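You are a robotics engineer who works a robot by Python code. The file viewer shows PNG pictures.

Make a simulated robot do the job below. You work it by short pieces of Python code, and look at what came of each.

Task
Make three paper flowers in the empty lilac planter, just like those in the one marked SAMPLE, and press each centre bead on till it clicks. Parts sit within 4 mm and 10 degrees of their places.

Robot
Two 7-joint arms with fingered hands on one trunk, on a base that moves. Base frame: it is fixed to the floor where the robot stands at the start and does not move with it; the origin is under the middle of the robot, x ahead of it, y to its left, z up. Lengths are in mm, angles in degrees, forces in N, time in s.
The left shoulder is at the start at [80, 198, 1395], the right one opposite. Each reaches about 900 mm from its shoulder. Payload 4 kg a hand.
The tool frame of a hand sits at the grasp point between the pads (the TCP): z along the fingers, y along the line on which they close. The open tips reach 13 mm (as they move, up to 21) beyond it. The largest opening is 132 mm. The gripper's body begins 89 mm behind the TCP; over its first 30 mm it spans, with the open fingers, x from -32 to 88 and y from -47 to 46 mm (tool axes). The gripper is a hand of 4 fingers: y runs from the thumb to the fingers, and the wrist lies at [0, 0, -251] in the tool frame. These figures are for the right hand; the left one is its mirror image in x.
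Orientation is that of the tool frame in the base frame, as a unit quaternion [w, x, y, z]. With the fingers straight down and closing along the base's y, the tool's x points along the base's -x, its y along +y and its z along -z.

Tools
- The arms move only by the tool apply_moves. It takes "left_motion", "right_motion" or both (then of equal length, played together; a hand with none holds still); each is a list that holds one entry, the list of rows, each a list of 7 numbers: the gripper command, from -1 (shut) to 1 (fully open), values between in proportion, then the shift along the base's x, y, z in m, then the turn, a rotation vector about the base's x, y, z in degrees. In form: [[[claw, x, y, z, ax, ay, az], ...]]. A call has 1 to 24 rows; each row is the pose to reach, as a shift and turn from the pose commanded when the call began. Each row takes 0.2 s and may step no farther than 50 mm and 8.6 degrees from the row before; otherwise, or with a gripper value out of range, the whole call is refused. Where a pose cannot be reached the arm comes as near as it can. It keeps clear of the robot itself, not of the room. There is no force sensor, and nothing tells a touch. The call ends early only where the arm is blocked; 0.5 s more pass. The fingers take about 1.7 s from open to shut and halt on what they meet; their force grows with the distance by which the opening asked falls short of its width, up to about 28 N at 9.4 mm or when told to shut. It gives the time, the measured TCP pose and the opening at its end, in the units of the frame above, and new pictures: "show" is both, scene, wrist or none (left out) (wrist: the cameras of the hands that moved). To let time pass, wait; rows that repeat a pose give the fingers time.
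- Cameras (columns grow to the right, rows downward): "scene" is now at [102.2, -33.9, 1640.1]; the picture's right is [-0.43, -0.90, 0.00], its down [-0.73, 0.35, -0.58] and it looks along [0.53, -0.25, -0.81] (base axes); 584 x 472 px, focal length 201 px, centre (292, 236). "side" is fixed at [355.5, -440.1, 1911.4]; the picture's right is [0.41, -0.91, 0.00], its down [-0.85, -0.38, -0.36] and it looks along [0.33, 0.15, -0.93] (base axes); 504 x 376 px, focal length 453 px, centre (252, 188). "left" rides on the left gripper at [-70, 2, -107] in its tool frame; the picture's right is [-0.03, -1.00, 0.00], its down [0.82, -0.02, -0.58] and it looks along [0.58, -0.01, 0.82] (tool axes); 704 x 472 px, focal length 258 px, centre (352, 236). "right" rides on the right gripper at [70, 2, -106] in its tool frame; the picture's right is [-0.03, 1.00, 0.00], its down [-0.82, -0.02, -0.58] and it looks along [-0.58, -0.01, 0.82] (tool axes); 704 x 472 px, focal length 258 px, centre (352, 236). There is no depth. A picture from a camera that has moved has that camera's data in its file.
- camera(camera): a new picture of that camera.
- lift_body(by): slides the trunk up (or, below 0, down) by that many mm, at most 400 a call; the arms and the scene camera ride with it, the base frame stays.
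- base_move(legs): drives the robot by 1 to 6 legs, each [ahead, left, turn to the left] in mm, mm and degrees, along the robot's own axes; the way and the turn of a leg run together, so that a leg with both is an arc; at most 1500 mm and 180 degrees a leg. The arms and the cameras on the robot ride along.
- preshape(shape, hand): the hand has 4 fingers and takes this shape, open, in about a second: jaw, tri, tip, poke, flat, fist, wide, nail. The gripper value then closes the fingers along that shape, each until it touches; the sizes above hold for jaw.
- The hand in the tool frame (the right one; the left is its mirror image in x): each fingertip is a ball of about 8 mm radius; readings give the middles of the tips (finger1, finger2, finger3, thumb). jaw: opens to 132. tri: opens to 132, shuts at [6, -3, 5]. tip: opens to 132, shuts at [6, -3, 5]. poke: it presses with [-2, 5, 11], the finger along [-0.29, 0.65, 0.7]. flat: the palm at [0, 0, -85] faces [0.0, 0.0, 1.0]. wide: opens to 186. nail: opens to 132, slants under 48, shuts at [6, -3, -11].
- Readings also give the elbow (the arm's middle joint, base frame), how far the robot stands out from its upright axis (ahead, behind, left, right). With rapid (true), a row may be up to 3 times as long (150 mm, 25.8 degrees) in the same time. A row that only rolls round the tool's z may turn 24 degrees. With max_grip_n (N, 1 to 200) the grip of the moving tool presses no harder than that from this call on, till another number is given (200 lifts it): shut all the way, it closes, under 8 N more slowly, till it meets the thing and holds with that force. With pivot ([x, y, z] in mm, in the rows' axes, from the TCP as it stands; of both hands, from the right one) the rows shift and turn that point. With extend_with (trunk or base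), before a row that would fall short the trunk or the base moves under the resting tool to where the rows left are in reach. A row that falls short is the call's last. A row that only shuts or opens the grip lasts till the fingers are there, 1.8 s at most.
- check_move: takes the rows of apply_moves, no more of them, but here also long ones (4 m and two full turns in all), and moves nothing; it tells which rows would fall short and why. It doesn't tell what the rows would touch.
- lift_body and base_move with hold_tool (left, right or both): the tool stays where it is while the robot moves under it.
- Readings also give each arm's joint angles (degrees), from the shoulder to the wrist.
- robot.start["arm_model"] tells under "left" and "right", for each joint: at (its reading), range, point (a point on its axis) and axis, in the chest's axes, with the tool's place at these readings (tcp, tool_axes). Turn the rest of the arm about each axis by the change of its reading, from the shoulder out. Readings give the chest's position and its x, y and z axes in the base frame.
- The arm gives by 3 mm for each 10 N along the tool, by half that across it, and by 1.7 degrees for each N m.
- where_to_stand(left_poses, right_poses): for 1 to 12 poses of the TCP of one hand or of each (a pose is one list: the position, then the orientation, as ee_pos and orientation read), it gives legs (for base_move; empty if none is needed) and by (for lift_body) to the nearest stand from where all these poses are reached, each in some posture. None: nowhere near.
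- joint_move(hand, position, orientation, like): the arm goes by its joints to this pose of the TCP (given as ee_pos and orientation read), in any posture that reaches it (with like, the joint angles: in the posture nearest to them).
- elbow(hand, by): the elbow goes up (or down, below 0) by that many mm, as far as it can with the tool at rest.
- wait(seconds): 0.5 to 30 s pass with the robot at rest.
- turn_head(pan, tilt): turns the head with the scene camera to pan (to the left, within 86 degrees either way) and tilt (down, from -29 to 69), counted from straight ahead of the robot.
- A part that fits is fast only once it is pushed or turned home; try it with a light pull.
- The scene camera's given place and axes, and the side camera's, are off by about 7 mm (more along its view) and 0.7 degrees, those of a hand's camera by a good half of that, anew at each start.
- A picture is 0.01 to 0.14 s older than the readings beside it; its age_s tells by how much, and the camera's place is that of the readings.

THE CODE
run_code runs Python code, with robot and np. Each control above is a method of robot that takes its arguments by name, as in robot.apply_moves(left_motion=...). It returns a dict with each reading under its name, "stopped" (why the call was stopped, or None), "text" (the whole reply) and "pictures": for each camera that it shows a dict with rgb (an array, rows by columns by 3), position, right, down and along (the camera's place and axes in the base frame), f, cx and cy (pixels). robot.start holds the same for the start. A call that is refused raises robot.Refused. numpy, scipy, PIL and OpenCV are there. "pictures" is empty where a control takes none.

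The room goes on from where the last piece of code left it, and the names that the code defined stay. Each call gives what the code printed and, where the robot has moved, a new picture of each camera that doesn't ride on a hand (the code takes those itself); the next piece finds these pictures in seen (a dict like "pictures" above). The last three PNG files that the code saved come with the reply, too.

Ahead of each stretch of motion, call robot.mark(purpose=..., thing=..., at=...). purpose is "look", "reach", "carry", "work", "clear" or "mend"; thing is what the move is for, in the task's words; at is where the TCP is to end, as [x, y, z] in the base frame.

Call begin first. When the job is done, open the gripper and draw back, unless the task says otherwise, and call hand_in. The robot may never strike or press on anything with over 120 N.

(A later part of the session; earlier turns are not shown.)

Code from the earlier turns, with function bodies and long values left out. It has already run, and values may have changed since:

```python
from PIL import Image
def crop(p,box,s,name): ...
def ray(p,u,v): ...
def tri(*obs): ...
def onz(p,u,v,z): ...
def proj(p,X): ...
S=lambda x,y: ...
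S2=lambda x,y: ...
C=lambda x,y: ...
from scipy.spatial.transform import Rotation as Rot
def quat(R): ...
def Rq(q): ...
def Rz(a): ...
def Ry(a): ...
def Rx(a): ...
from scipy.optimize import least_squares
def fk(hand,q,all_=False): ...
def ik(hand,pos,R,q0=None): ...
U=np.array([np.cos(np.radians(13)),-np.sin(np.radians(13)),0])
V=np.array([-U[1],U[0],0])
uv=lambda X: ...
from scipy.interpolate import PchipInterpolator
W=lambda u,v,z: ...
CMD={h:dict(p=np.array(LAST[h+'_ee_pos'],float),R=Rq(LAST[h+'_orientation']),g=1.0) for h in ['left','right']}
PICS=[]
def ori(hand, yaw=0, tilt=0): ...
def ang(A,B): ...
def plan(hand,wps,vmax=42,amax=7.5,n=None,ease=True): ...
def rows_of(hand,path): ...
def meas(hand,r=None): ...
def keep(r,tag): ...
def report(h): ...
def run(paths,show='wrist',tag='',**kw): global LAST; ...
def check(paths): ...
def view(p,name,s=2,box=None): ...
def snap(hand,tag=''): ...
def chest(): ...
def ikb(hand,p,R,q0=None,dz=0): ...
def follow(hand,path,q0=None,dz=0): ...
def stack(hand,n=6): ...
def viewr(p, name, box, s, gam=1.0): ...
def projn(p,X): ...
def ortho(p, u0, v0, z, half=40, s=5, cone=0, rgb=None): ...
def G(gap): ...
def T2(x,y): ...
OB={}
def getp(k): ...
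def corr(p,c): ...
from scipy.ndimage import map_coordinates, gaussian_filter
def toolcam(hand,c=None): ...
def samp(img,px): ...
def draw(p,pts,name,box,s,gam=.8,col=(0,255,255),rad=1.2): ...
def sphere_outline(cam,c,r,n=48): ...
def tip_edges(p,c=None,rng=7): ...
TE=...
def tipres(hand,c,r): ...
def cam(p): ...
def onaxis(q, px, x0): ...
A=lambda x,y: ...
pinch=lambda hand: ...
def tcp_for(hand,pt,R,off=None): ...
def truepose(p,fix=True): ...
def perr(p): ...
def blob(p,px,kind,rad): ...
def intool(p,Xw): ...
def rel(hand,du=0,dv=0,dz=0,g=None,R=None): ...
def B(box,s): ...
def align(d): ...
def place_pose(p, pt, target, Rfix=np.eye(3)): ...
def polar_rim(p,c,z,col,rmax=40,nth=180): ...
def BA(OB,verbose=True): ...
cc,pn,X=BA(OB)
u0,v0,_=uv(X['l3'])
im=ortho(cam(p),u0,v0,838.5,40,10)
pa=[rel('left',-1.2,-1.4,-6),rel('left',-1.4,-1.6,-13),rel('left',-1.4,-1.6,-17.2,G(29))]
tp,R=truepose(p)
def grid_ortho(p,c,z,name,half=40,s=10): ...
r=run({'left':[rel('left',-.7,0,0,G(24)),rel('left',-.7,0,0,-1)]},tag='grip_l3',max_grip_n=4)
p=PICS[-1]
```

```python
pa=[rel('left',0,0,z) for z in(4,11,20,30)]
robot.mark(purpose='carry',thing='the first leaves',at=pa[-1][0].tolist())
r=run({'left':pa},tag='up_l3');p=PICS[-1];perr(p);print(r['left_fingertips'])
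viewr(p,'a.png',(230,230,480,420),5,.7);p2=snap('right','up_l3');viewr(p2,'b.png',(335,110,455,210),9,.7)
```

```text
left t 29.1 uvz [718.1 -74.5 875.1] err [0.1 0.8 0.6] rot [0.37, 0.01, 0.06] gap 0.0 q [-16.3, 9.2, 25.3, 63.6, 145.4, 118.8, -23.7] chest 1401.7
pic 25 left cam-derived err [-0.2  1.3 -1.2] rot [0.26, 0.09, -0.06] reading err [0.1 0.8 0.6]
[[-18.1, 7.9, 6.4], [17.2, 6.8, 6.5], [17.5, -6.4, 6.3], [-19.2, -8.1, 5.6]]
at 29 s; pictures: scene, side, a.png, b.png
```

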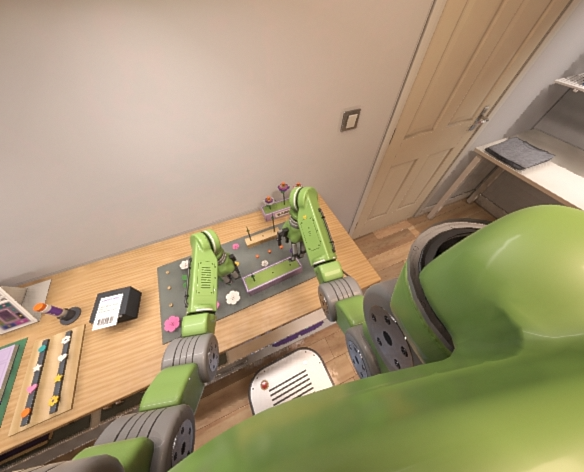

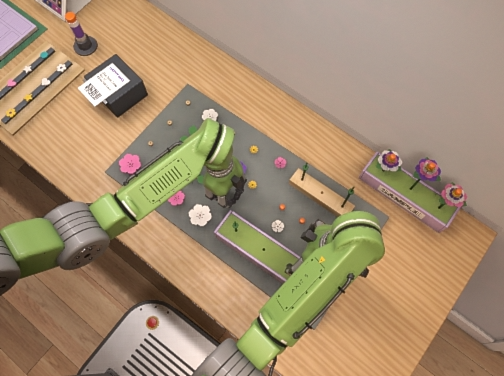

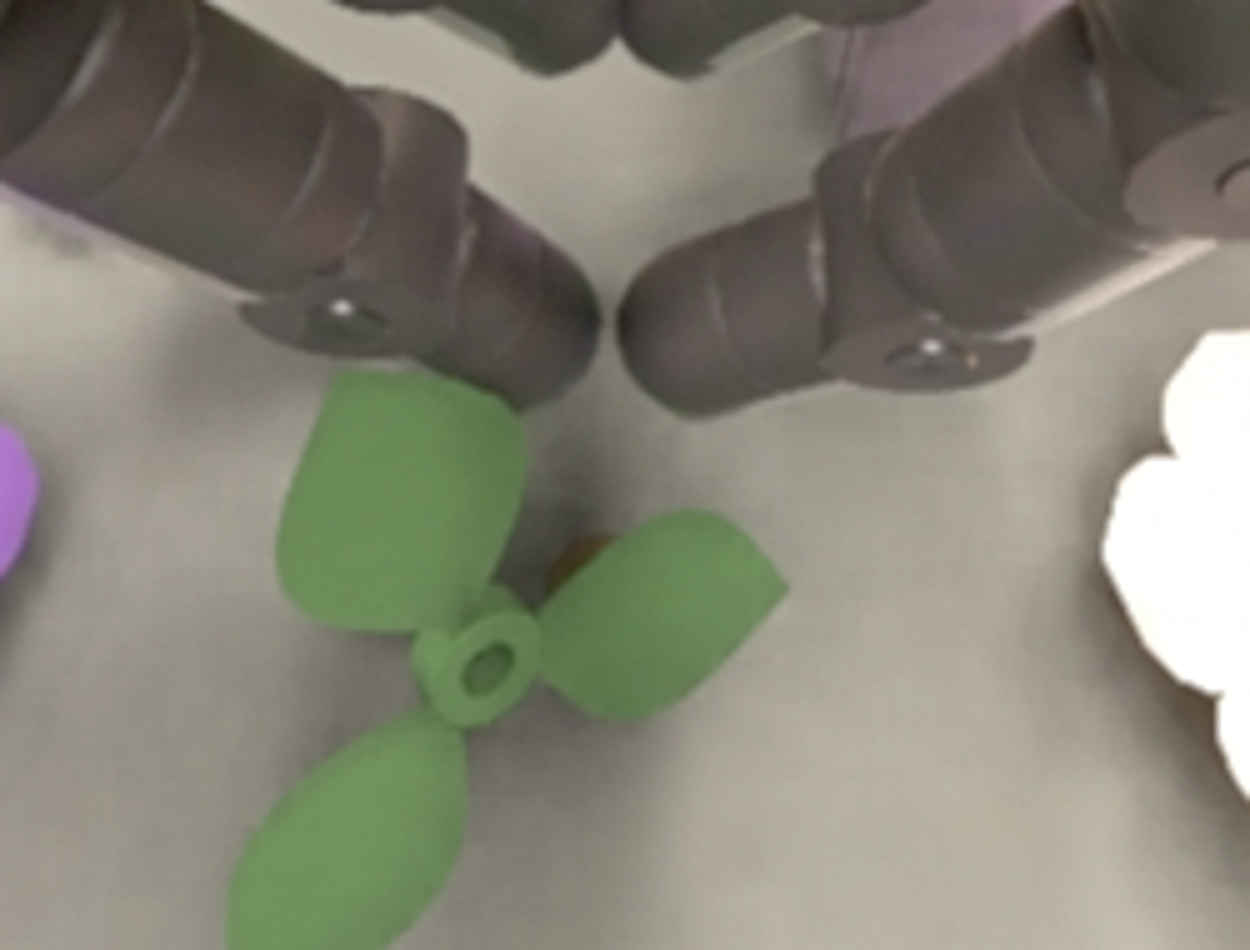

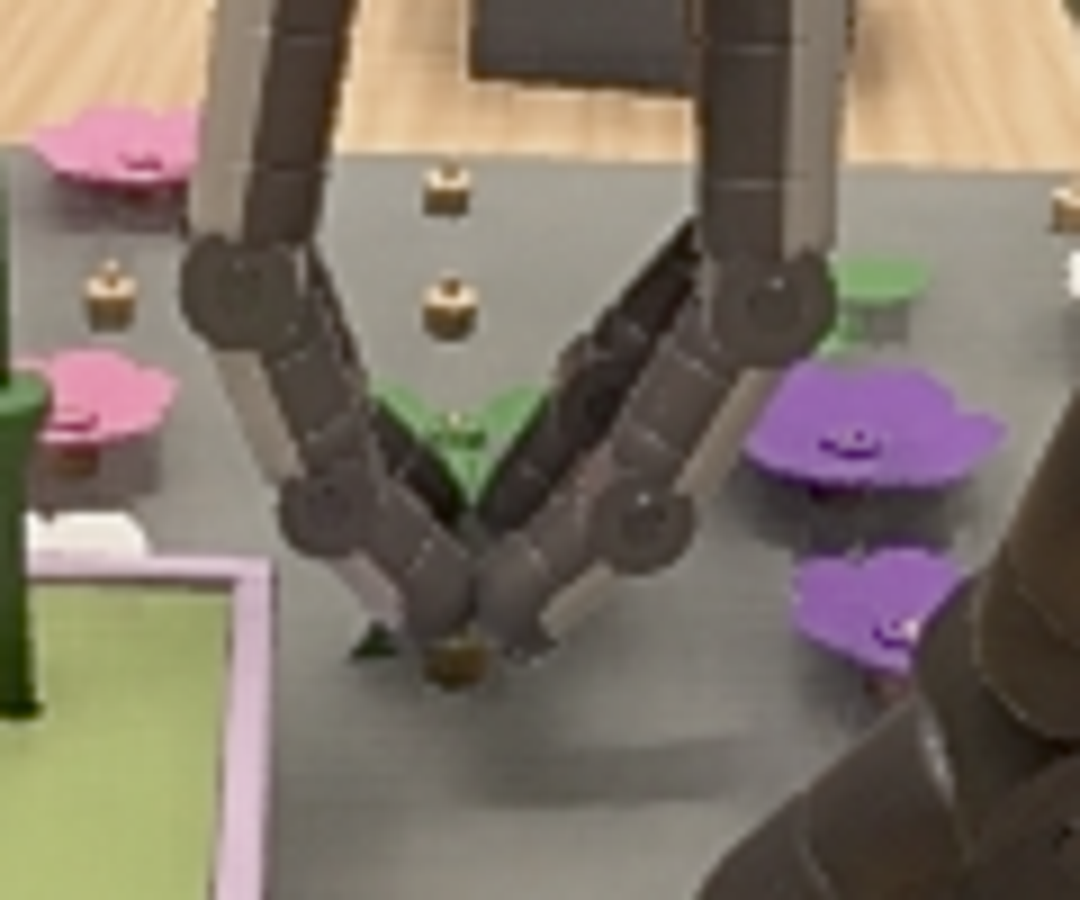

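```python
p=snap('left','slip');view(p,'a.png',2);p2=snap('right','slip');viewr(p2,'b.png',(335,110,455,210),9,.7)
ps=robot.camera(camera='side')['pictures']['side'];crop(ps,(170,130,280,240),8,'c.png')
```

```text
at 29 s; pictures: a.png, b.png, c.png
```

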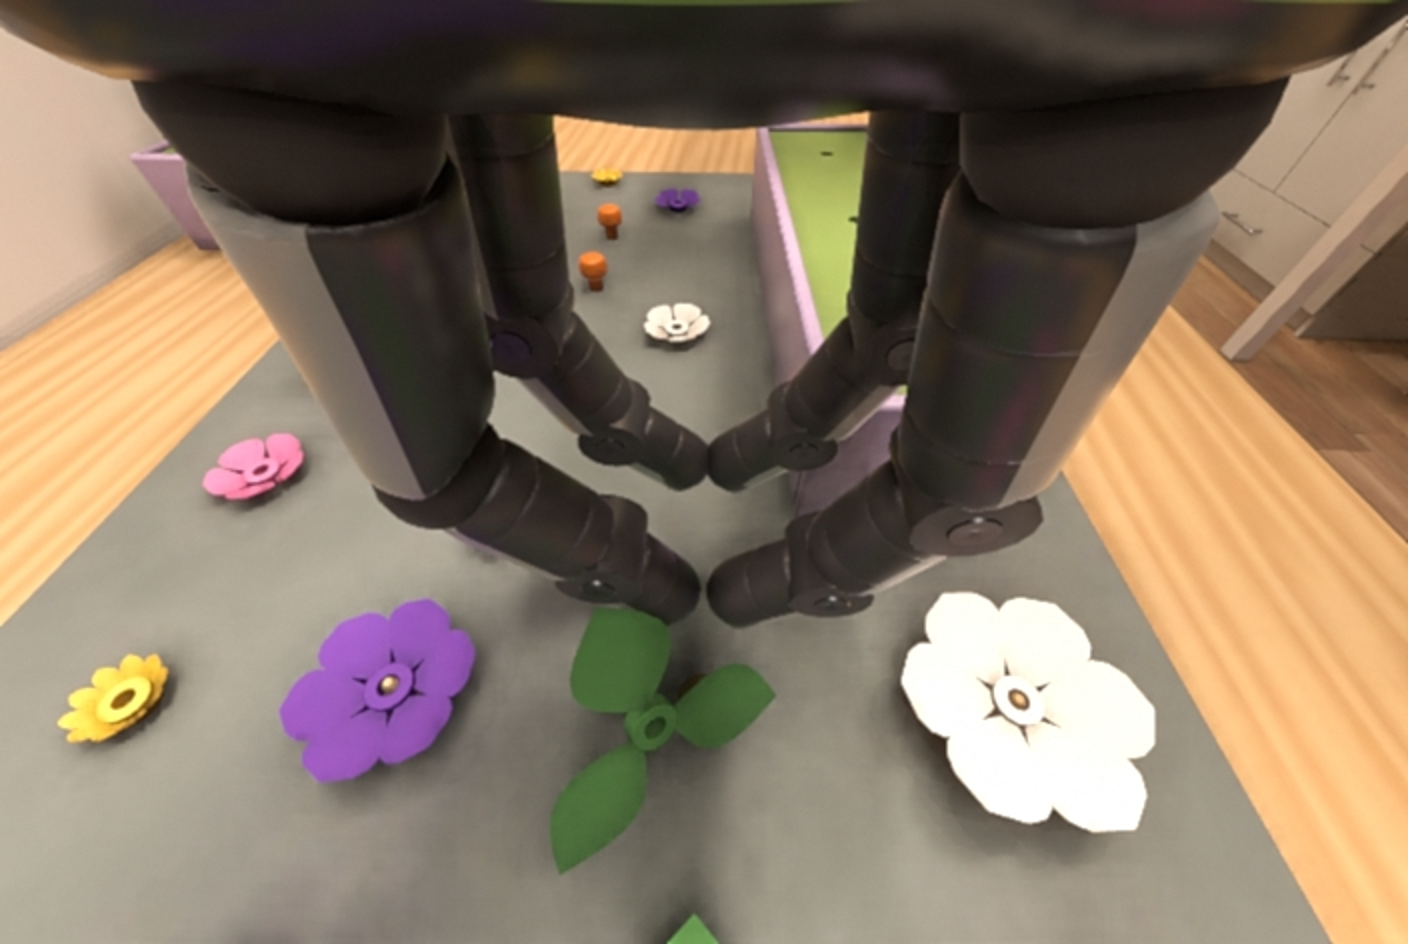

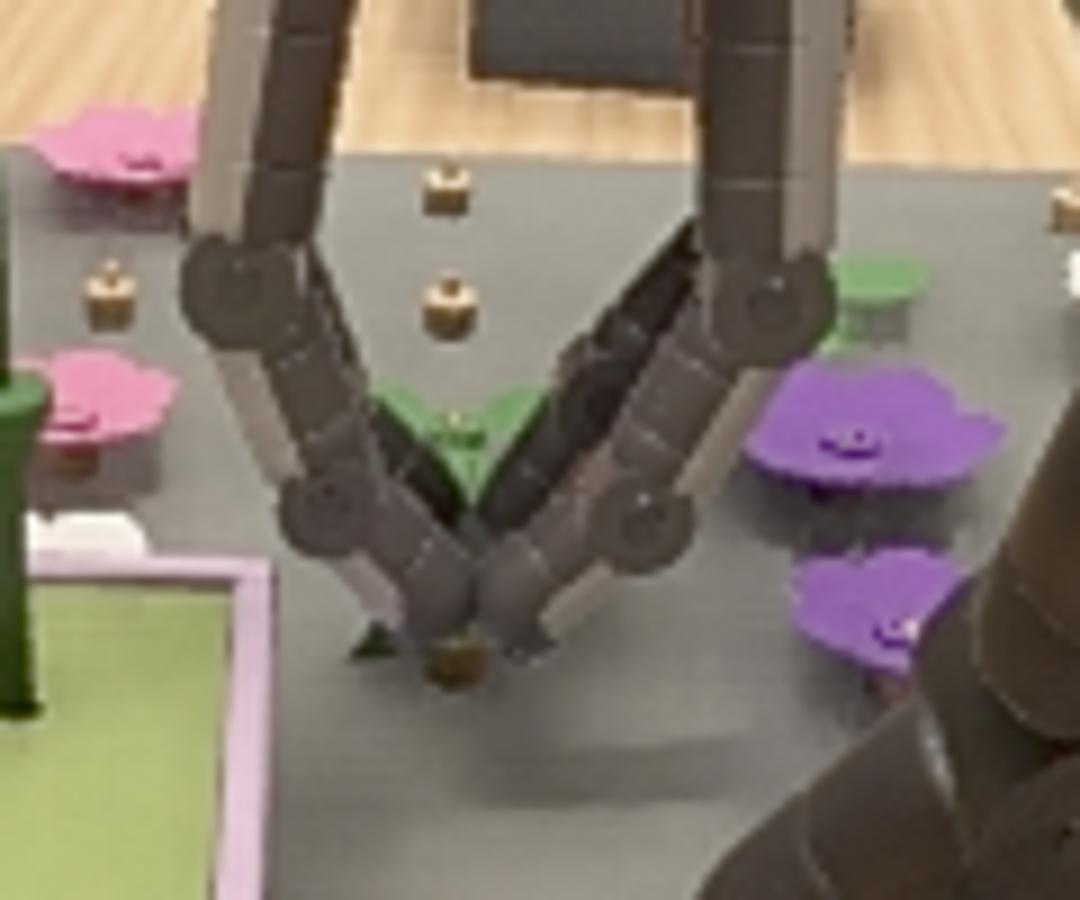

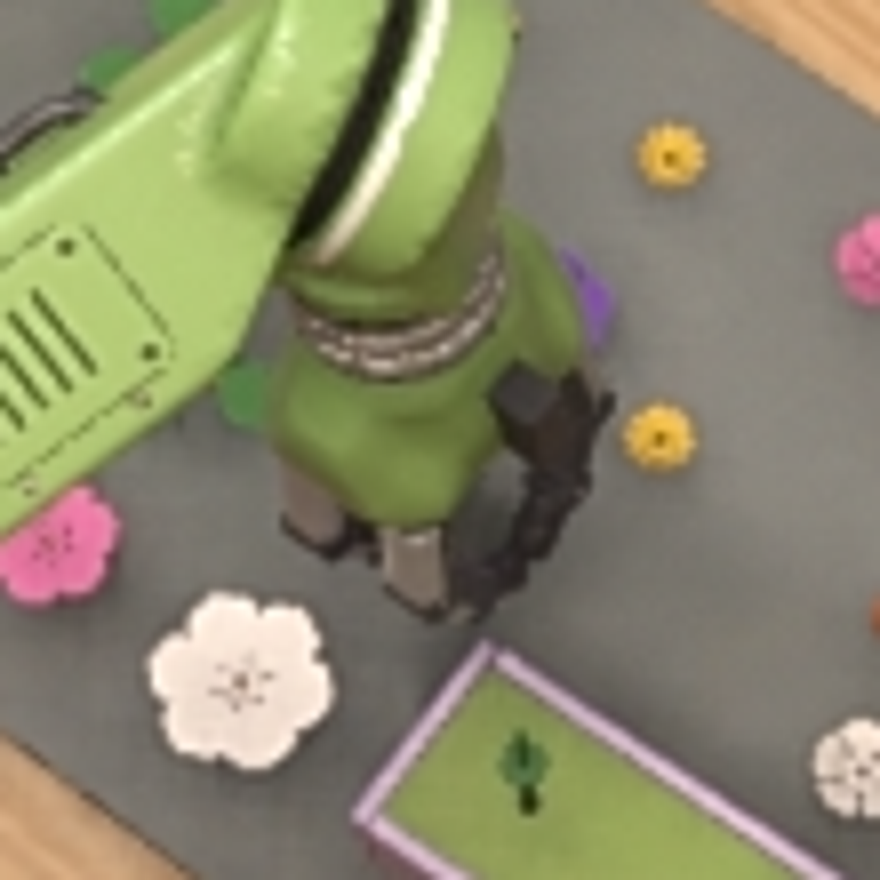

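```python
# leaf tips at rest, from several views
for nm,obs in {'-v tip':[(22,(712,534)),(5,(673,476)),(21,(772,379))],'+u tip':[(22,(560,743)),(5,(605,553))],'-u tip':[(22,(855,751)),(5,(719,564))]}.items():
    x,e=tri(*[(cam(i),*T2(*xy)) for i,xy in obs]);print(nm,uv(x-X['l3']),e)
a=B((230,230),5);p=PICS[27]
Lm=np.array([[0,0,0]]+[[35.8*np.cos(t),35.8*np.sin(t),0.5] for t in np.radians([0,120,240])])
obs=np.array([a(487,667),a(338,372),T2(561,872),a(790,587)])
def posefit(q,M,obs,x0,extra=None):
    def f(x):
        e=(projn(q,M@Rot.from_rotvec(x[3:]).as_matrix().T+x[:3])-obs).ravel()
        return e if extra is None else np.r_[e,extra(x)]
    return least_squares(f,x0)
best=[]
for k in range(40):
    x0=np.r_[W(725,-30,850),Rot.random(random_state=k).as_rotvec()]
    s=posefit(cam(p),Lm,obs,x0);best.append((round(s.cost,2),s.x))
seen_=set()
for c_,x in sorted(best,key=lambda t:t[0]):
    if c_ in seen_ or len(seen_)>3: continue
    seen_.add(c_);Rm=Rot.from_rotvec(x[3:]).as_matrix();print(c_,'normal',np.round(uv(Rm[:,2]),2).tolist(),[uv(t) for t in Lm@Rm.T+x[:3]])
tp,R=truepose(p);print([uv(tp+R@t) for t in p['tips']])
```

```text
-v tip [  0.7 -35.6   0. ] [0.9, 1.2, 0.3]
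+u tip [31.6 17.9 -2.1] [0.2, 0.2]
-u tip [-31.1  18.   -0.6] [0.2, 0.2]
0.27 normal [-0.54, 0.71, 0.46] [array([728. , -33.5, 844.7]), array([738.2, -45.7, 876.8]), array([747. ,  -7.8, 828.6]), array([698.2, -46. , 829.4])]
33.67 normal [0.38, 0.04, 0.92] [array([732.1, -39.4, 830.1]), array([750.1, -69.8, 824.5]), array([747.5,  -7.9, 822.9]), array([699.2, -40.4, 844.4])]
422.05 normal [-0.07, 0.14, 0.99] [array([736.8, -50.2, 783.2]), array([757.7, -78.6, 789.3]), array([751.3, -17.6, 780.2]), array([701.2, -54.1, 781.7])]
739.29 normal [-0.04, 0.25, 0.97] [array([739.2, -54.9, 762.8]), array([760.6, -82.3, 771.3]), array([753.2, -22.8, 755.6]), array([703.6, -59.4, 762.9])]
[array([709.8, -56.6, 865.1]), array([710.9, -91.8, 868.6]), array([724.1, -92.1, 868.8]), array([725.8, -55.5, 865.8])]
at 29 s; pictures: none, as the robot has not moved
```

```python
pa=[rel('left',*d) for d in[(2,-2.5,-1),(4.5,-5.5,-2.5),(7,-8.5,-4.5),(10,-12,-7),(13,-16,-10),(16,-20,-12),(19,-24,-13),(22,-28,-13)]]
robot.mark(purpose='mend',thing='the first leaves',at=pa[-1][0].tolist())
r=run({'left':pa},tag='letdown');p=snap('left','letdown');perr(p)
view(p,'a.png',2);p2=snap('right','letdown');viewr(p2,'b.png',(345,120,465,220),9,.7)
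```

```text
left t 31.2 uvz [ 740.2 -102.4  863.1] err [0.3 0.9 1.6] rot [0.37, 0.01, 0.06] gap 0.0 q [-18.8, 17.6, 19.8, 56.3, 148.9, 112.0, -18.0] chest 1401.7
pic 30 left cam-derived err [ 0.1  0.8 -0.1] rot [0.26, 0.22, -0.07] reading err [0.3 0.9 1.6]
at 31 s; pictures: scene, side, a.png, b.png
```

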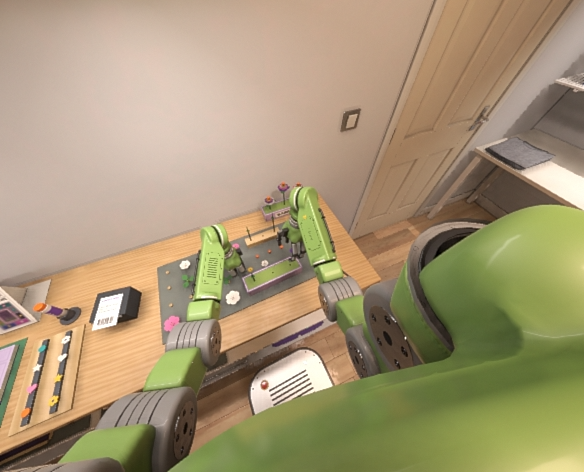

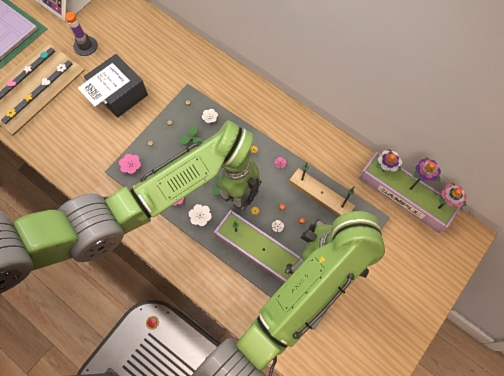

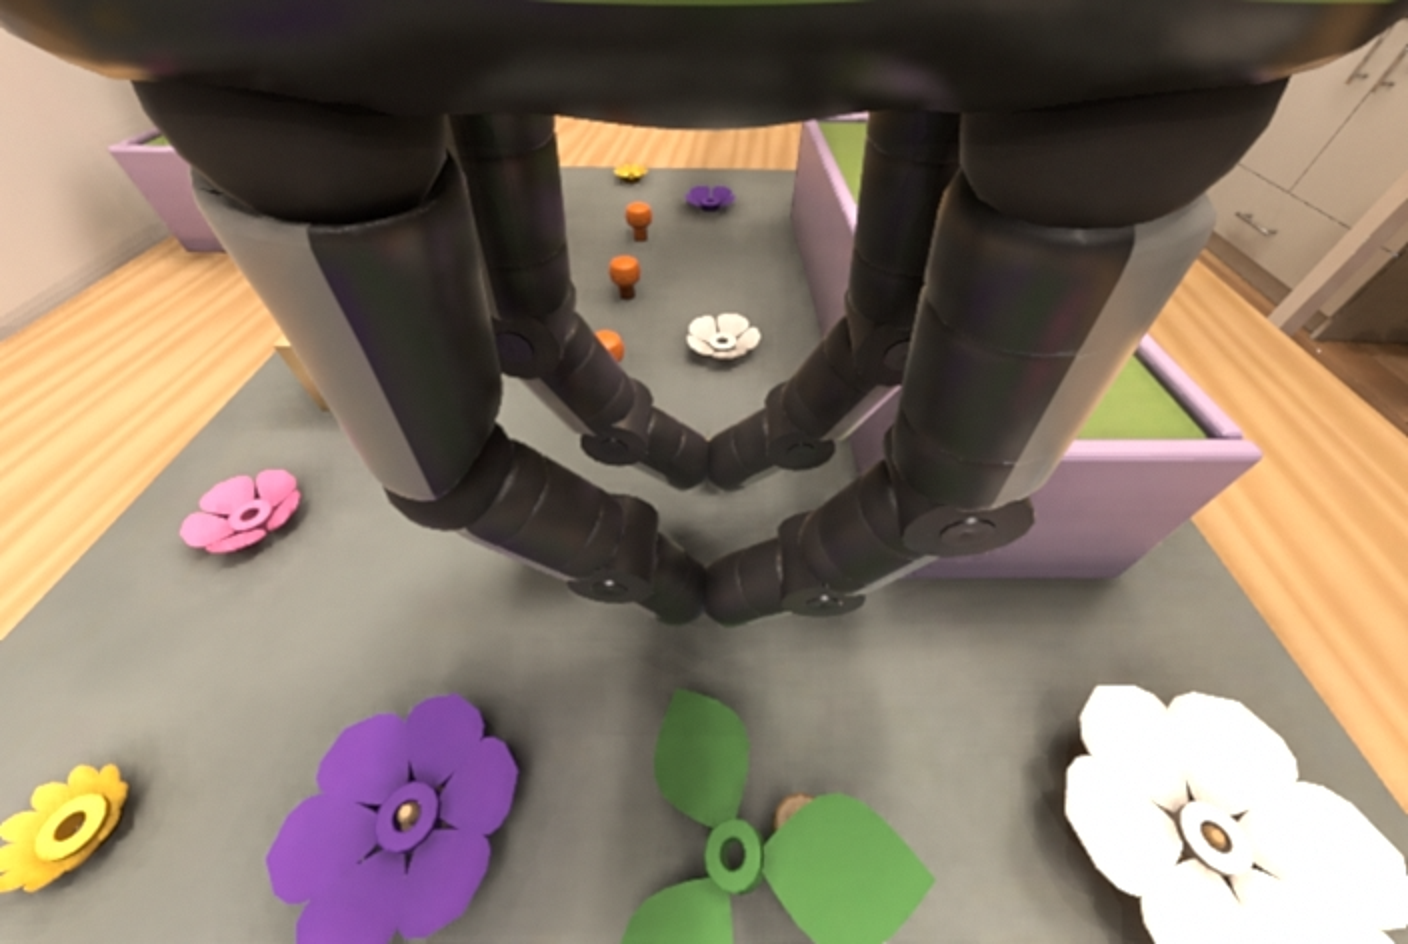

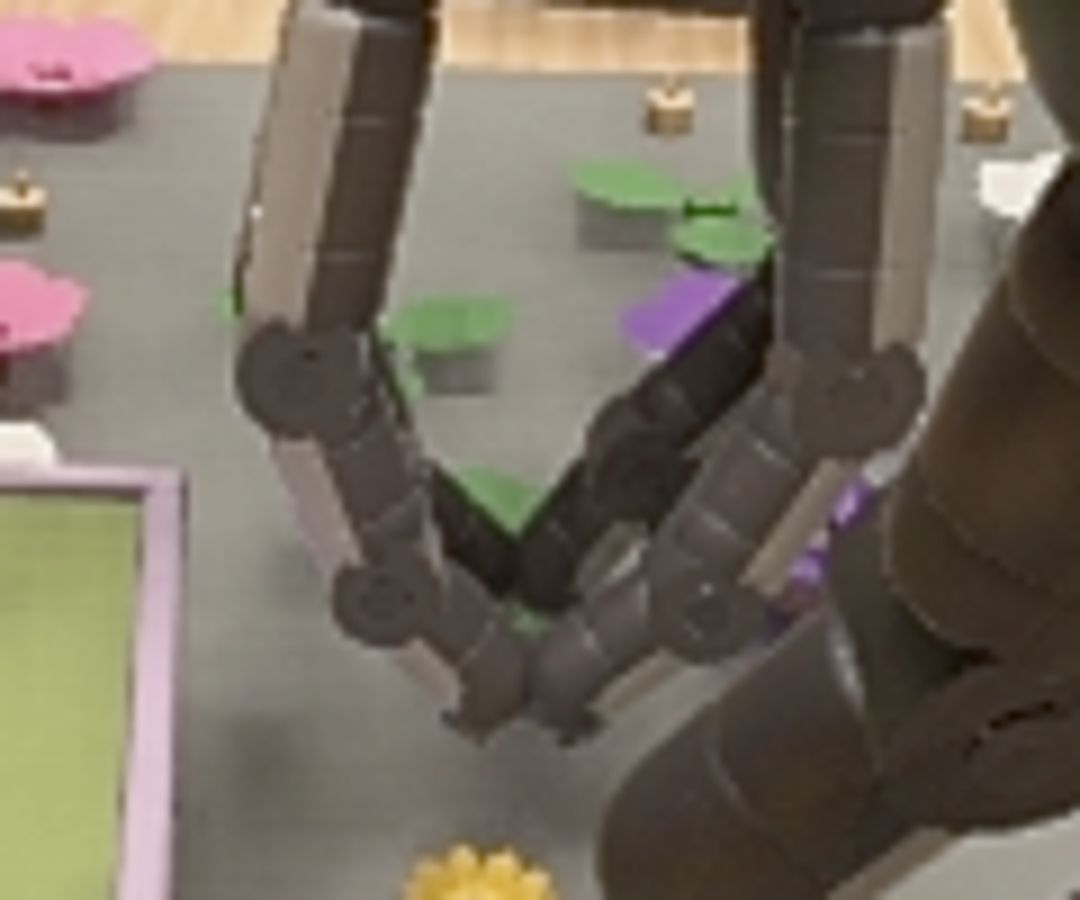

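```python
def cmask(p,kind):
    a=gaussian_filter(p['rgb'].astype(float),(.5,.5,0));r_,g_,b_=a[...,0],a[...,1],a[...,2];s=a.sum(2)+25
    if kind=='green': return np.clip(((g_-(r_+b_)/2)/s-.02)/.14,0,1)
    if kind=='purple': return np.clip(((b_-g_)/s+.02)/.2,0,1)
    if kind=='pink': return np.clip(((r_+b_-2*g_)/s-.02)/.2,0,1)
    if kind=='yellow': return np.clip(((r_+g_-2*b_)/s-.15)/.35,0,1)
    if kind=='orange': return np.clip(((r_-b_)/s-.1)/.25,0,1)
    if kind=='white': return a.mean(2)/np.percentile(a.mean(2),99)
ls=np.array([5.5,7.5,10,12.5,15,17.5,20,22.5,25,27.5,30,33,35.8]);lw=np.array([2.9,5,7.3,9.1,10.5,11.3,11.5,11.0,9.8,8.0,5.8,2.9,0])
def leafmodel():
    s=np.linspace(7,35.5,28);w=PchipInterpolator(ls,lw)(s);dw=PchipInterpolator(ls,lw).derivative()(s);z=-2.2+1.7*(s-5)/30
    M=[];N=[]
    for t in(0,120,240):
        for sg in(1,-1):
            n=np.c_[-dw,sg*np.ones_like(s),0*s];M.append(np.c_[s,sg*w,z]@Rz(t).T);N.append(n/np.linalg.norm(n,axis=1)[:,None]@Rz(t).T)
    return np.vstack(M),np.vstack(N)
LEAF=leafmodel()
def edgefit(views,model,x0,kind,rngs=(8,4,2.5,2),extra=None,thr=.012):
    M,N=model;x=np.array(x0,float);masks=[cmask(p,kind) for p in views];cams=[cam(p) for p in views]
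    for rng in rngs:
        Rm=Rot.from_rotvec(x[3:]).as_matrix();data=[]
        for q,m in zip(cams,masks):
            px=projn(q,M@Rm.T+x[:3]);n=projn(q,(M+.3*N)@Rm.T+x[:3])-px
            T_=np.cross(N,[0,0,1.]);t=projn(q,(M+.3*T_)@Rm.T+x[:3])-px;t/=np.linalg.norm(t,axis=1)[:,None]
            n=n-t*(n*t).sum(1)[:,None];n/=np.linalg.norm(n,axis=1)[:,None]
            s=np.arange(-rng,rng+.01,.1);pr=samp(m,px[:,None]+s[None,:,None]*n[:,None]);gr=-np.gradient(gaussian_filter(pr,(0,3)),axis=1)
            i=gr.argmax(1);ok=(gr.max(1)>thr)&(i>2)&(i<len(s)-3)&(px[:,0]>3)&(px[:,0]<700)&(px[:,1]>3)&(px[:,1]<468)
            data.append((q,M[ok],(px+s[i][:,None]*n)[ok],n[ok]))
        def f(x):
            Rm=Rot.from_rotvec(x[3:]).as_matrix()
            e=np.concatenate([((projn(q,Mk@Rm.T+x[:3])-e_)*n).sum(1) for q,Mk,e_,n in data])
            return e if extra is None else np.r_[e,extra(x)]
        s_=least_squares(f,x,loss='cauchy',f_scale=.6);x=s_.x
    Rm=Rot.from_rotvec(x[3:]).as_matrix()
    print('fit n',[len(d[1]) for d in data],'med',round(float(np.median(np.abs(s_.fun))),2),'hub',uv(x[:3]),'lean u,v',np.round(np.degrees(np.arcsin(uv(Rm[:,2])[:2])),1).tolist(),'yaw',round(float(np.degrees(np.arctan2(Rm[:,0]@V,Rm[:,0]@U))),1))
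    return x
def xR(x): return Rot.from_rotvec(x[3:]).as_matrix()
def mk(pos,R): return np.r_[pos,Rot.from_matrix(R).as_rotvec()]
def showfit(p,model,x,name,pad=25,s=5,more=None):
    px=projn(cam(p),model[0]@xR(x).T+x[:3]);px2=np.vstack([px,projn(cam(p),x[None,:3])]+([] if more is None else [projn(cam(p),np.array(more))]))
    lo=np.array([704,472])-px2.max(0)-pad;hi=np.array([704,472])-px2.min(0)+pad
    return draw(p,px2,name,(int(lo[0]),int(lo[1]),int(hi[0]),int(hi[1])),s,.7,rad=1.5)
for i in(5,22,23,24): x=edgefit([PICS[i]],LEAF,mk(X['l3'],Rz(-103)),'green')
p=PICS[31]
p=[q for q in PICS if q['tag']=='letdown' and q['hand']=='left'][-1]
Lm=np.array([[0,0,0],[35.8,0,-.5],[-17.9,-31,-.5]]);obs=np.array([T2(733,855),T2(678,690),T2(934,879)])
s=posefit(cam(p),Lm,obs,mk(W(733,-38,834),Ry(20)@Rz(-80)));print(s.cost,uv(s.x[:3]))
x=edgefit([p],LEAF,s.x,'green',rngs=(14,8,4,2.5,2));showfit(p,LEAF,x,'a.png');XL=x
print([uv(xR(x)@Rz(t)@np.array([r_,0,-1.2])+x[:3]) for t in(0,120,240) for r_ in (20,35.8)])
```

```text
fit n [165] med 0.3 hub [717.7 -37.  848.7] lean u,v [1.7, 1.5] yaw -90.2
fit n [168] med 0.3 hub [718.9 -41.8 841.4] lean u,v [0.9, 0.0] yaw -90.0
fit n [168] med 0.21 hub [719.3 -41.6 841.8] lean u,v [0.8, -0.2] yaw -90.0
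fit n [168] med 0.3 hub [717.8 -42.7 841. ] lean u,v [-2.1, 3.7] yaw -93.9
1.8276329452160402e-26 [732.8 -38.8 835.8]
fit n [118] med 0.4 hub [732.8 -39.  836.2] lean u,v [23.1, -0.0] yaw -67.7
[array([739.8, -57.2, 831.9]), array([745.7, -71.7, 829.4]), array([743.1, -22.8, 830.5]), array([751.7, -10. , 826.9]), array([714. , -36.9, 842.9]), array([699.6, -35.2, 849.1])]
at 31 s; pictures: a.png
```

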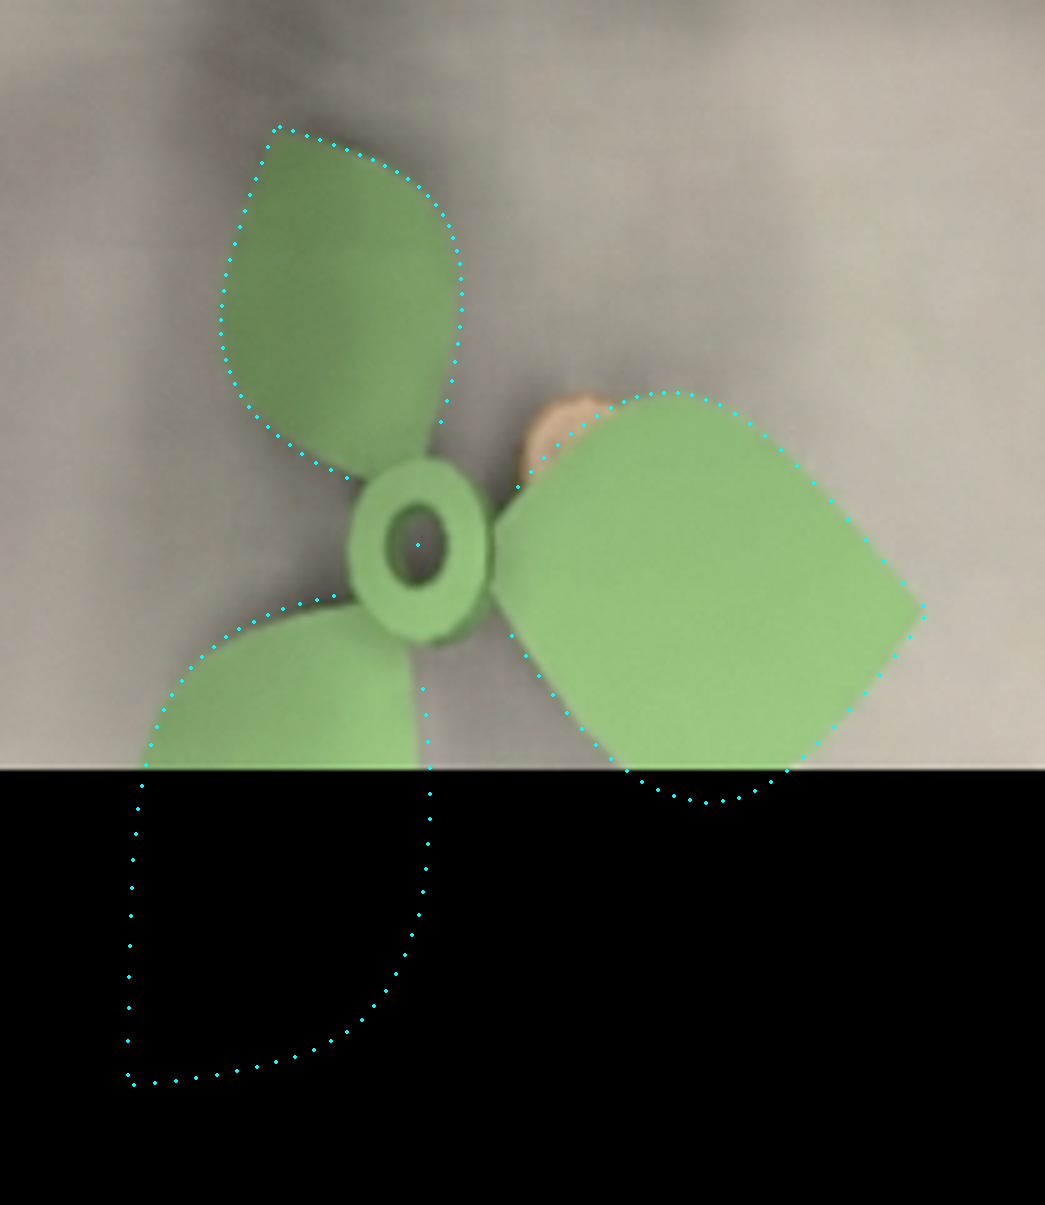

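```python
def find_edges(q,m,M,N,x,rng,thr=.012):
    Rm=xR(x);px=projn(q,M@Rm.T+x[:3]);n=projn(q,(M+.3*N)@Rm.T+x[:3])-px
    T_=np.cross(N,[0,0,1.]);t=projn(q,(M+.3*T_)@Rm.T+x[:3])-px;t/=np.linalg.norm(t,axis=1)[:,None]
    n=n-t*(n*t).sum(1)[:,None];n/=np.linalg.norm(n,axis=1)[:,None]
    s=np.arange(-rng,rng+.01,.1);pr=samp(m,px[:,None]+s[None,:,None]*n[:,None])
    gr=np.linalg.norm(np.gradient(gaussian_filter(pr,(0,3,0)),axis=1),axis=2) if pr.ndim==3 else -np.gradient(gaussian_filter(pr,(0,3)),axis=1)
    i=gr.argmax(1);ok=(gr.max(1)>thr)&(i>2)&(i<len(s)-3)&(px[:,0]>3)&(px[:,0]<700)&(px[:,1]>3)&(px[:,1]<468)
    return ok,px+s[i][:,None]*n,n
def leafmodel2(th):
    s=np.linspace(7,35,29);k=np.array([5.5,10,15,20,25,30,35.8])
    f=PchipInterpolator(ls,lw);w=f(s)+np.interp(s,k,th[:7]);dw=f.derivative()(s);t=(s-20)/15;z=th[7]+th[8]*t+th[9]*t*t
    M=[];N=[]
    for a_ in(0,120,240):
        for sg in(1,-1):
            n=np.c_[-dw,sg*np.ones_like(s),0*s];M.append(np.c_[s,sg*w,z]@Rz(a_).T);N.append(n/np.linalg.norm(n,axis=1)[:,None]@Rz(a_).T)
    return np.vstack(M),np.vstack(N)
pd=p
Rflat=Rz(-103)
x27=sorted(best,key=lambda t:t[0])[0][1]
items=[(PICS[22],mk(X['l3'],Rflat),0,None),(PICS[23],mk(X['l3'],Rflat),0,None),(PICS[5],mk(X['l3'],Rflat),0,None),(PICS[5],mk(X['l2'],Rflat),0,None),(PICS[21],mk(X['l2'],Rflat),0,None),(PICS[21],mk(X['l3'],Rflat),0,None),
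       (PICS[27],x27,1,a(487,667)),(pd,XL,1,T2(733,855))]
th=np.r_[np.zeros(7),-1.3,.8,0];dil=np.zeros(2);free=[x27.copy(),XL.copy()]
for rng in(5,3,2,2):
    M,N=leafmodel2(th);data=[];j=0
    for p_,x_,fr,hub in items:
        if fr: x_=free[j];j+=1
        data.append(find_edges(cam(p_),cmask(p_,'green'),M,N,x_,rng))
    qs=[cam(i[0]) for i in items]
    def f(v):
        M,_=leafmodel2(v[:10]);out=[v[:7]*.3];j=0
        for (p_,x_,fr,hub),(ok,e_,n),q in zip(items,data,qs):
            if fr: x_=v[12+6*j:18+6*j];j+=1;out.append(3*(projn(q,x_[:3])-hub))
            out.append(((projn(q,M@xR(x_).T+x_[:3])-e_)*n).sum(1)[ok]+v[10+(p_['hand']=='right')])
        return np.concatenate(out)
    s=least_squares(f,np.r_[th,dil,free[0],free[1]],loss='cauchy',f_scale=.5);th=s.x[:10];dil=s.x[10:12];free=[s.x[12:18],s.x[18:24]]
print(np.round(th,2).tolist(),np.round(dil,2).tolist(),np.median(np.abs(s.fun)))
LEAF=leafmodel2(th);XL=free[1]
for x in free: print(uv(x[:3]),np.round(np.degrees(np.arcsin(uv(xR(x)[:,2])[:2])),1),[uv(xR(x)@Rz(t)@np.array([35.8,0,th[7]+th[8]+th[9]])+x[:3]) for t in(0,120,240)])
showfit(pd,LEAF,XL,'a.png');showfit(PICS[27],LEAF,free[0],'b.png')
```

```text
[-0.51, -0.64, -0.44, -0.06, 0.48, 0.96, 0.49, -2.07, 0.76, 0.02] [0.58, 0.33] 0.3405220510531405
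[727.4 -33.1 842.8] [-34.1  43.9] [array([738. , -47. , 874.1]), array([747.5,  -8.2, 826.6]), array([699. , -46.9, 825.8])]
[733.2 -39.2 834.2] [24.1 -1.2] [array([745.6, -71.9, 826.5]), array([752.1, -10.3, 825. ]), array([700.2, -35.4, 847.6])]
at 31 s; pictures: a.png, b.png
```

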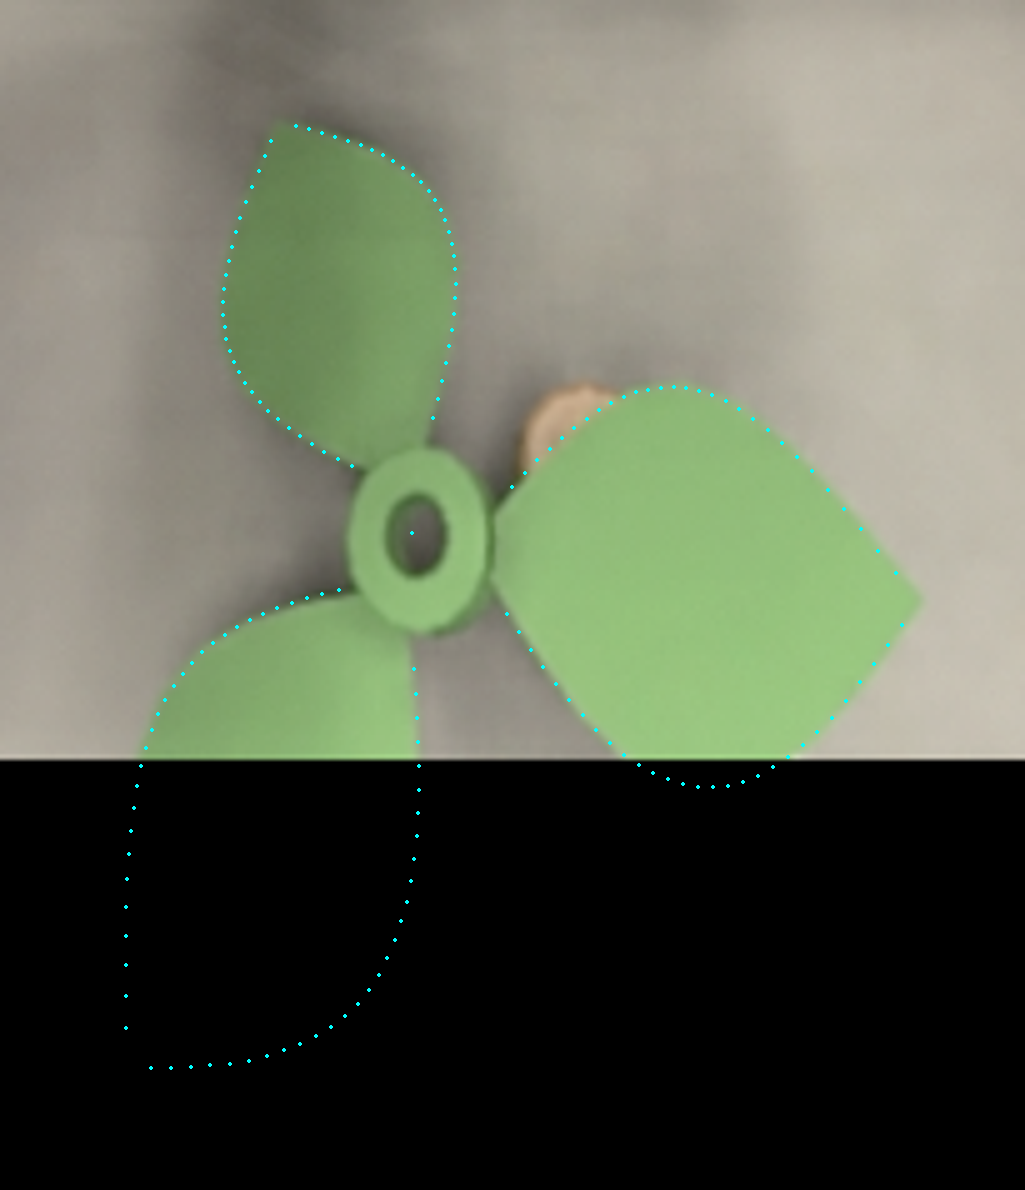

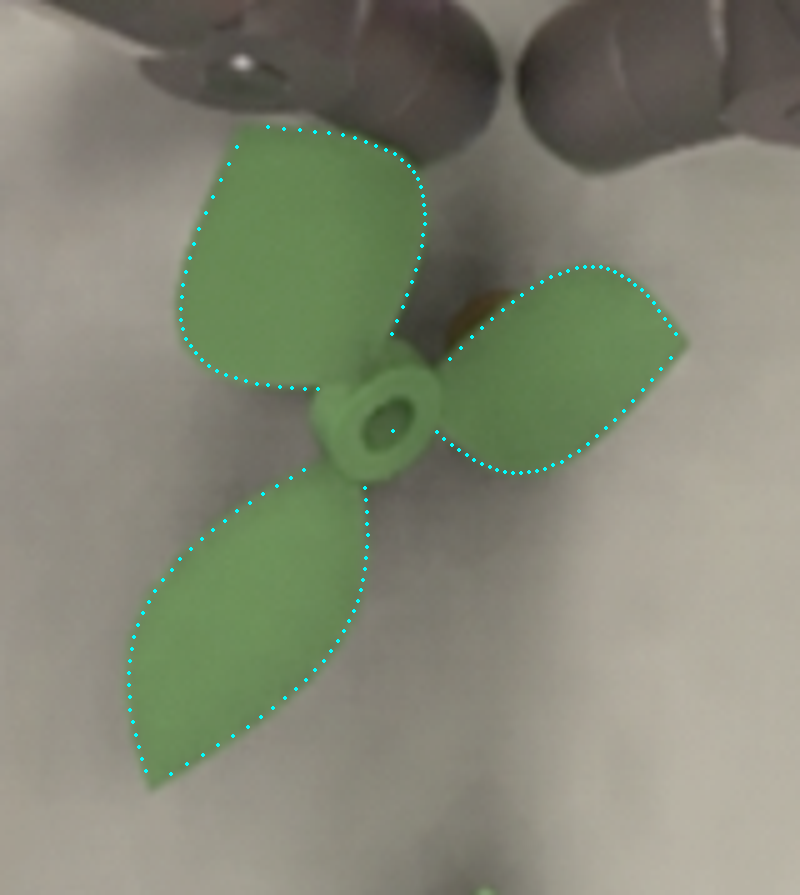

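```python
DIL={'left':.58,'right':.33}
def edgefit(views,model,x0,kind,rngs=(6,3,2,2),extra=None,thr=.012,verbose=True,dil=None):
    M,N=model;x=np.array(x0,float);masks=[(gaussian_filter(p['rgb'].astype(float),(.5,.5,0))/255 if kind=='rgb' else cmask(p,kind)) for p in views];cams=[cam(p) for p in views]
    dil=DIL if dil is None else dil
    for rng in rngs:
        data=[find_edges(q,m,M,N,x,rng,thr) for q,m in zip(cams,masks)]
        def f(x):
            e=np.concatenate([((projn(q,M@xR(x).T+x[:3])-e_)*n).sum(1)[ok]+dil[q['hand']] for q,(ok,e_,n) in zip(cams,data)])
            return e if extra is None else np.r_[e,extra(x)]
        s_=least_squares(f,x,loss='cauchy',f_scale=.6);x=s_.x
    if verbose: print('fit n',[int(d[0].sum()) for d in data],'med',round(float(np.median(np.abs(s_.fun))),2),desc(x))
    return x
def desc(x):
    Rm=xR(x);return f"hub {uv(x[:3])} lean u,v {np.round(np.degrees(np.arcsin(uv(Rm[:,2])[:2])),1).tolist()} yaw {np.degrees(np.arctan2(Rm[:,0]@V,Rm[:,0]@U)):.1f}"
XB=mk(XL[:3],xR(XL)@Rz(240));print(desc(XB))
def leafgrasp(x,dt=0):
    # hand looks along the leaf (part x axis), fingers along -normal, extra tilt dt
    R=xR(x)@Rz(13)@ori('left',0,dt);pt=x[:3]+xR(x)@np.array([20.5,0,-2.1]);return pt,R
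for dt in(0,-6,-12):
    pt,Rg=leafgrasp(XB,dt);g=tcp_for('left',pt,Rg,np.array([-18,0,5.7]))
    pa=plan('left',[(W(722,-62,900),ori('left',-135,8),G(30)),(g+xR(XB)[:,2]*20,Rg,G(36)),(g,Rg)])
    print(dt,uv(pt),uv(g),follow('left',pa),[uv(g+Rg@np.array([18,s*24,5.])) for s in(1,-1)])
    print('  place',ikb('left',W(656-33,-145+19,965),ori('left',150,dt),follow('left',pa)[0]))
```

```text
hub [733.2 -39.2 834.2] lean u,v [24.1, -1.2] yaw 173.4
0 [713.7 -37.  840.6] [699.7 -35.2 853.2] (array([ -13. ,   35. ,   17.9,   23.3,  140.6,  124.2, -127.3]), np.float64(9.280518549009082e-05)) [array([683.9,  -9.4, 855.4]), array([678.9, -57.1, 856.5])]
  place (array([ -30.7,  -14.6,   60.1,   64.3,  124.7,  141.7, -145. ]), np.float64(0.00031912359841018494))
-6 [713.7 -37.  840.6] [698.5 -35.1 851.6] (array([ -13.3,   22.4,   27.8,   32.4,  139.7,  124.8, -127.1]), np.float64(4.4082793215694966e-05)) [array([682.5,  -9.3, 851.9]), array([677.4, -57. , 853. ])]
  place (array([ -30.7,  -18.1,   56.3,   74.3,  129.4,  135.2, -140.2]), np.float64(0.0002436956126644312))
-12 [713.7 -37.  840.6] [697.4 -35.1 850. ] (array([ -13.7,   13.4,   32.6,   41.3,  140.4,  122.7, -125.3]), np.float64(4.3755236263605404e-05)) [array([681.4,  -9.3, 848.3]), array([676.4, -57. , 849.4])]
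  place (array([ -30.8,  -21.4,   52.5,   82.9,  134.5,  127.5, -135.2]), np.float64(0.00020541458648472272))
at 31 s; pictures: none, as the robot has not moved
```

```python
pt,Rg=leafgrasp(XB,0);g=tcp_for('left',pt,Rg,np.array([-18,0,5.7]))-W(0,1.5,0)
pre=g+xR(XB)[:,2]*17
pa=plan('left',[(W(732,-72,895),ori('left',-125,8),G(25)),(W(712,-42,893),ori('left',-170,19),G(34)),(pre,Rg,G(34))],amax=8)
r=check({'left':pa})
if 'every row' in r['text']:
    robot.mark(purpose='mend',thing='the first leaves',at=pre.tolist())
    r=run({'left':pa},tag='pre_l3b');p=PICS[-1];perr(p);view(p,'a.png',2)
    p2=snap('right','pre_l3b');viewr(p2,'b.png',(335,120,455,220),9,.7)
    x=edgefit([p],LEAF,XB,'green');x2=edgefit([p,p2],LEAF,XB,'green');showfit(p,LEAF,x,'c.png')
```

```text
14 rows: every row is in reach
left fingertips at the last pose, as now bent (base frame): [[696.0, -193.0, 857.0], [664.0, -182.0, 870.0], [660.0, -194.0, 871.0], [693.0, -205.0, 857.0]]
left t 34.6 uvz [707.1 -35.1 869.3] err [0.5 2.  0.6] rot [-0.03, -0.06, -0.22] gap 34.0 q [-12.9, 34.1, 21.3, 23.0, 138.4, 127.6, -129.6] chest 1402.3
pic 32 left cam-derived err [-1.7  2.   0.4] rot [-0.08, -0.05, -0.21] reading err [0.5 2.  0.6]
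fit n [174] med 0.3 hub [729.3 -38.1 835.9] lean u,v [22.8, -2.9] yaw 173.9
fit n [173, 141] med 0.57 hub [730.6 -38.1 837.7] lean u,v [21.1, -1.2] yaw 174.0
at 35 s; pictures: scene, side, a.png, b.png, c.png
```

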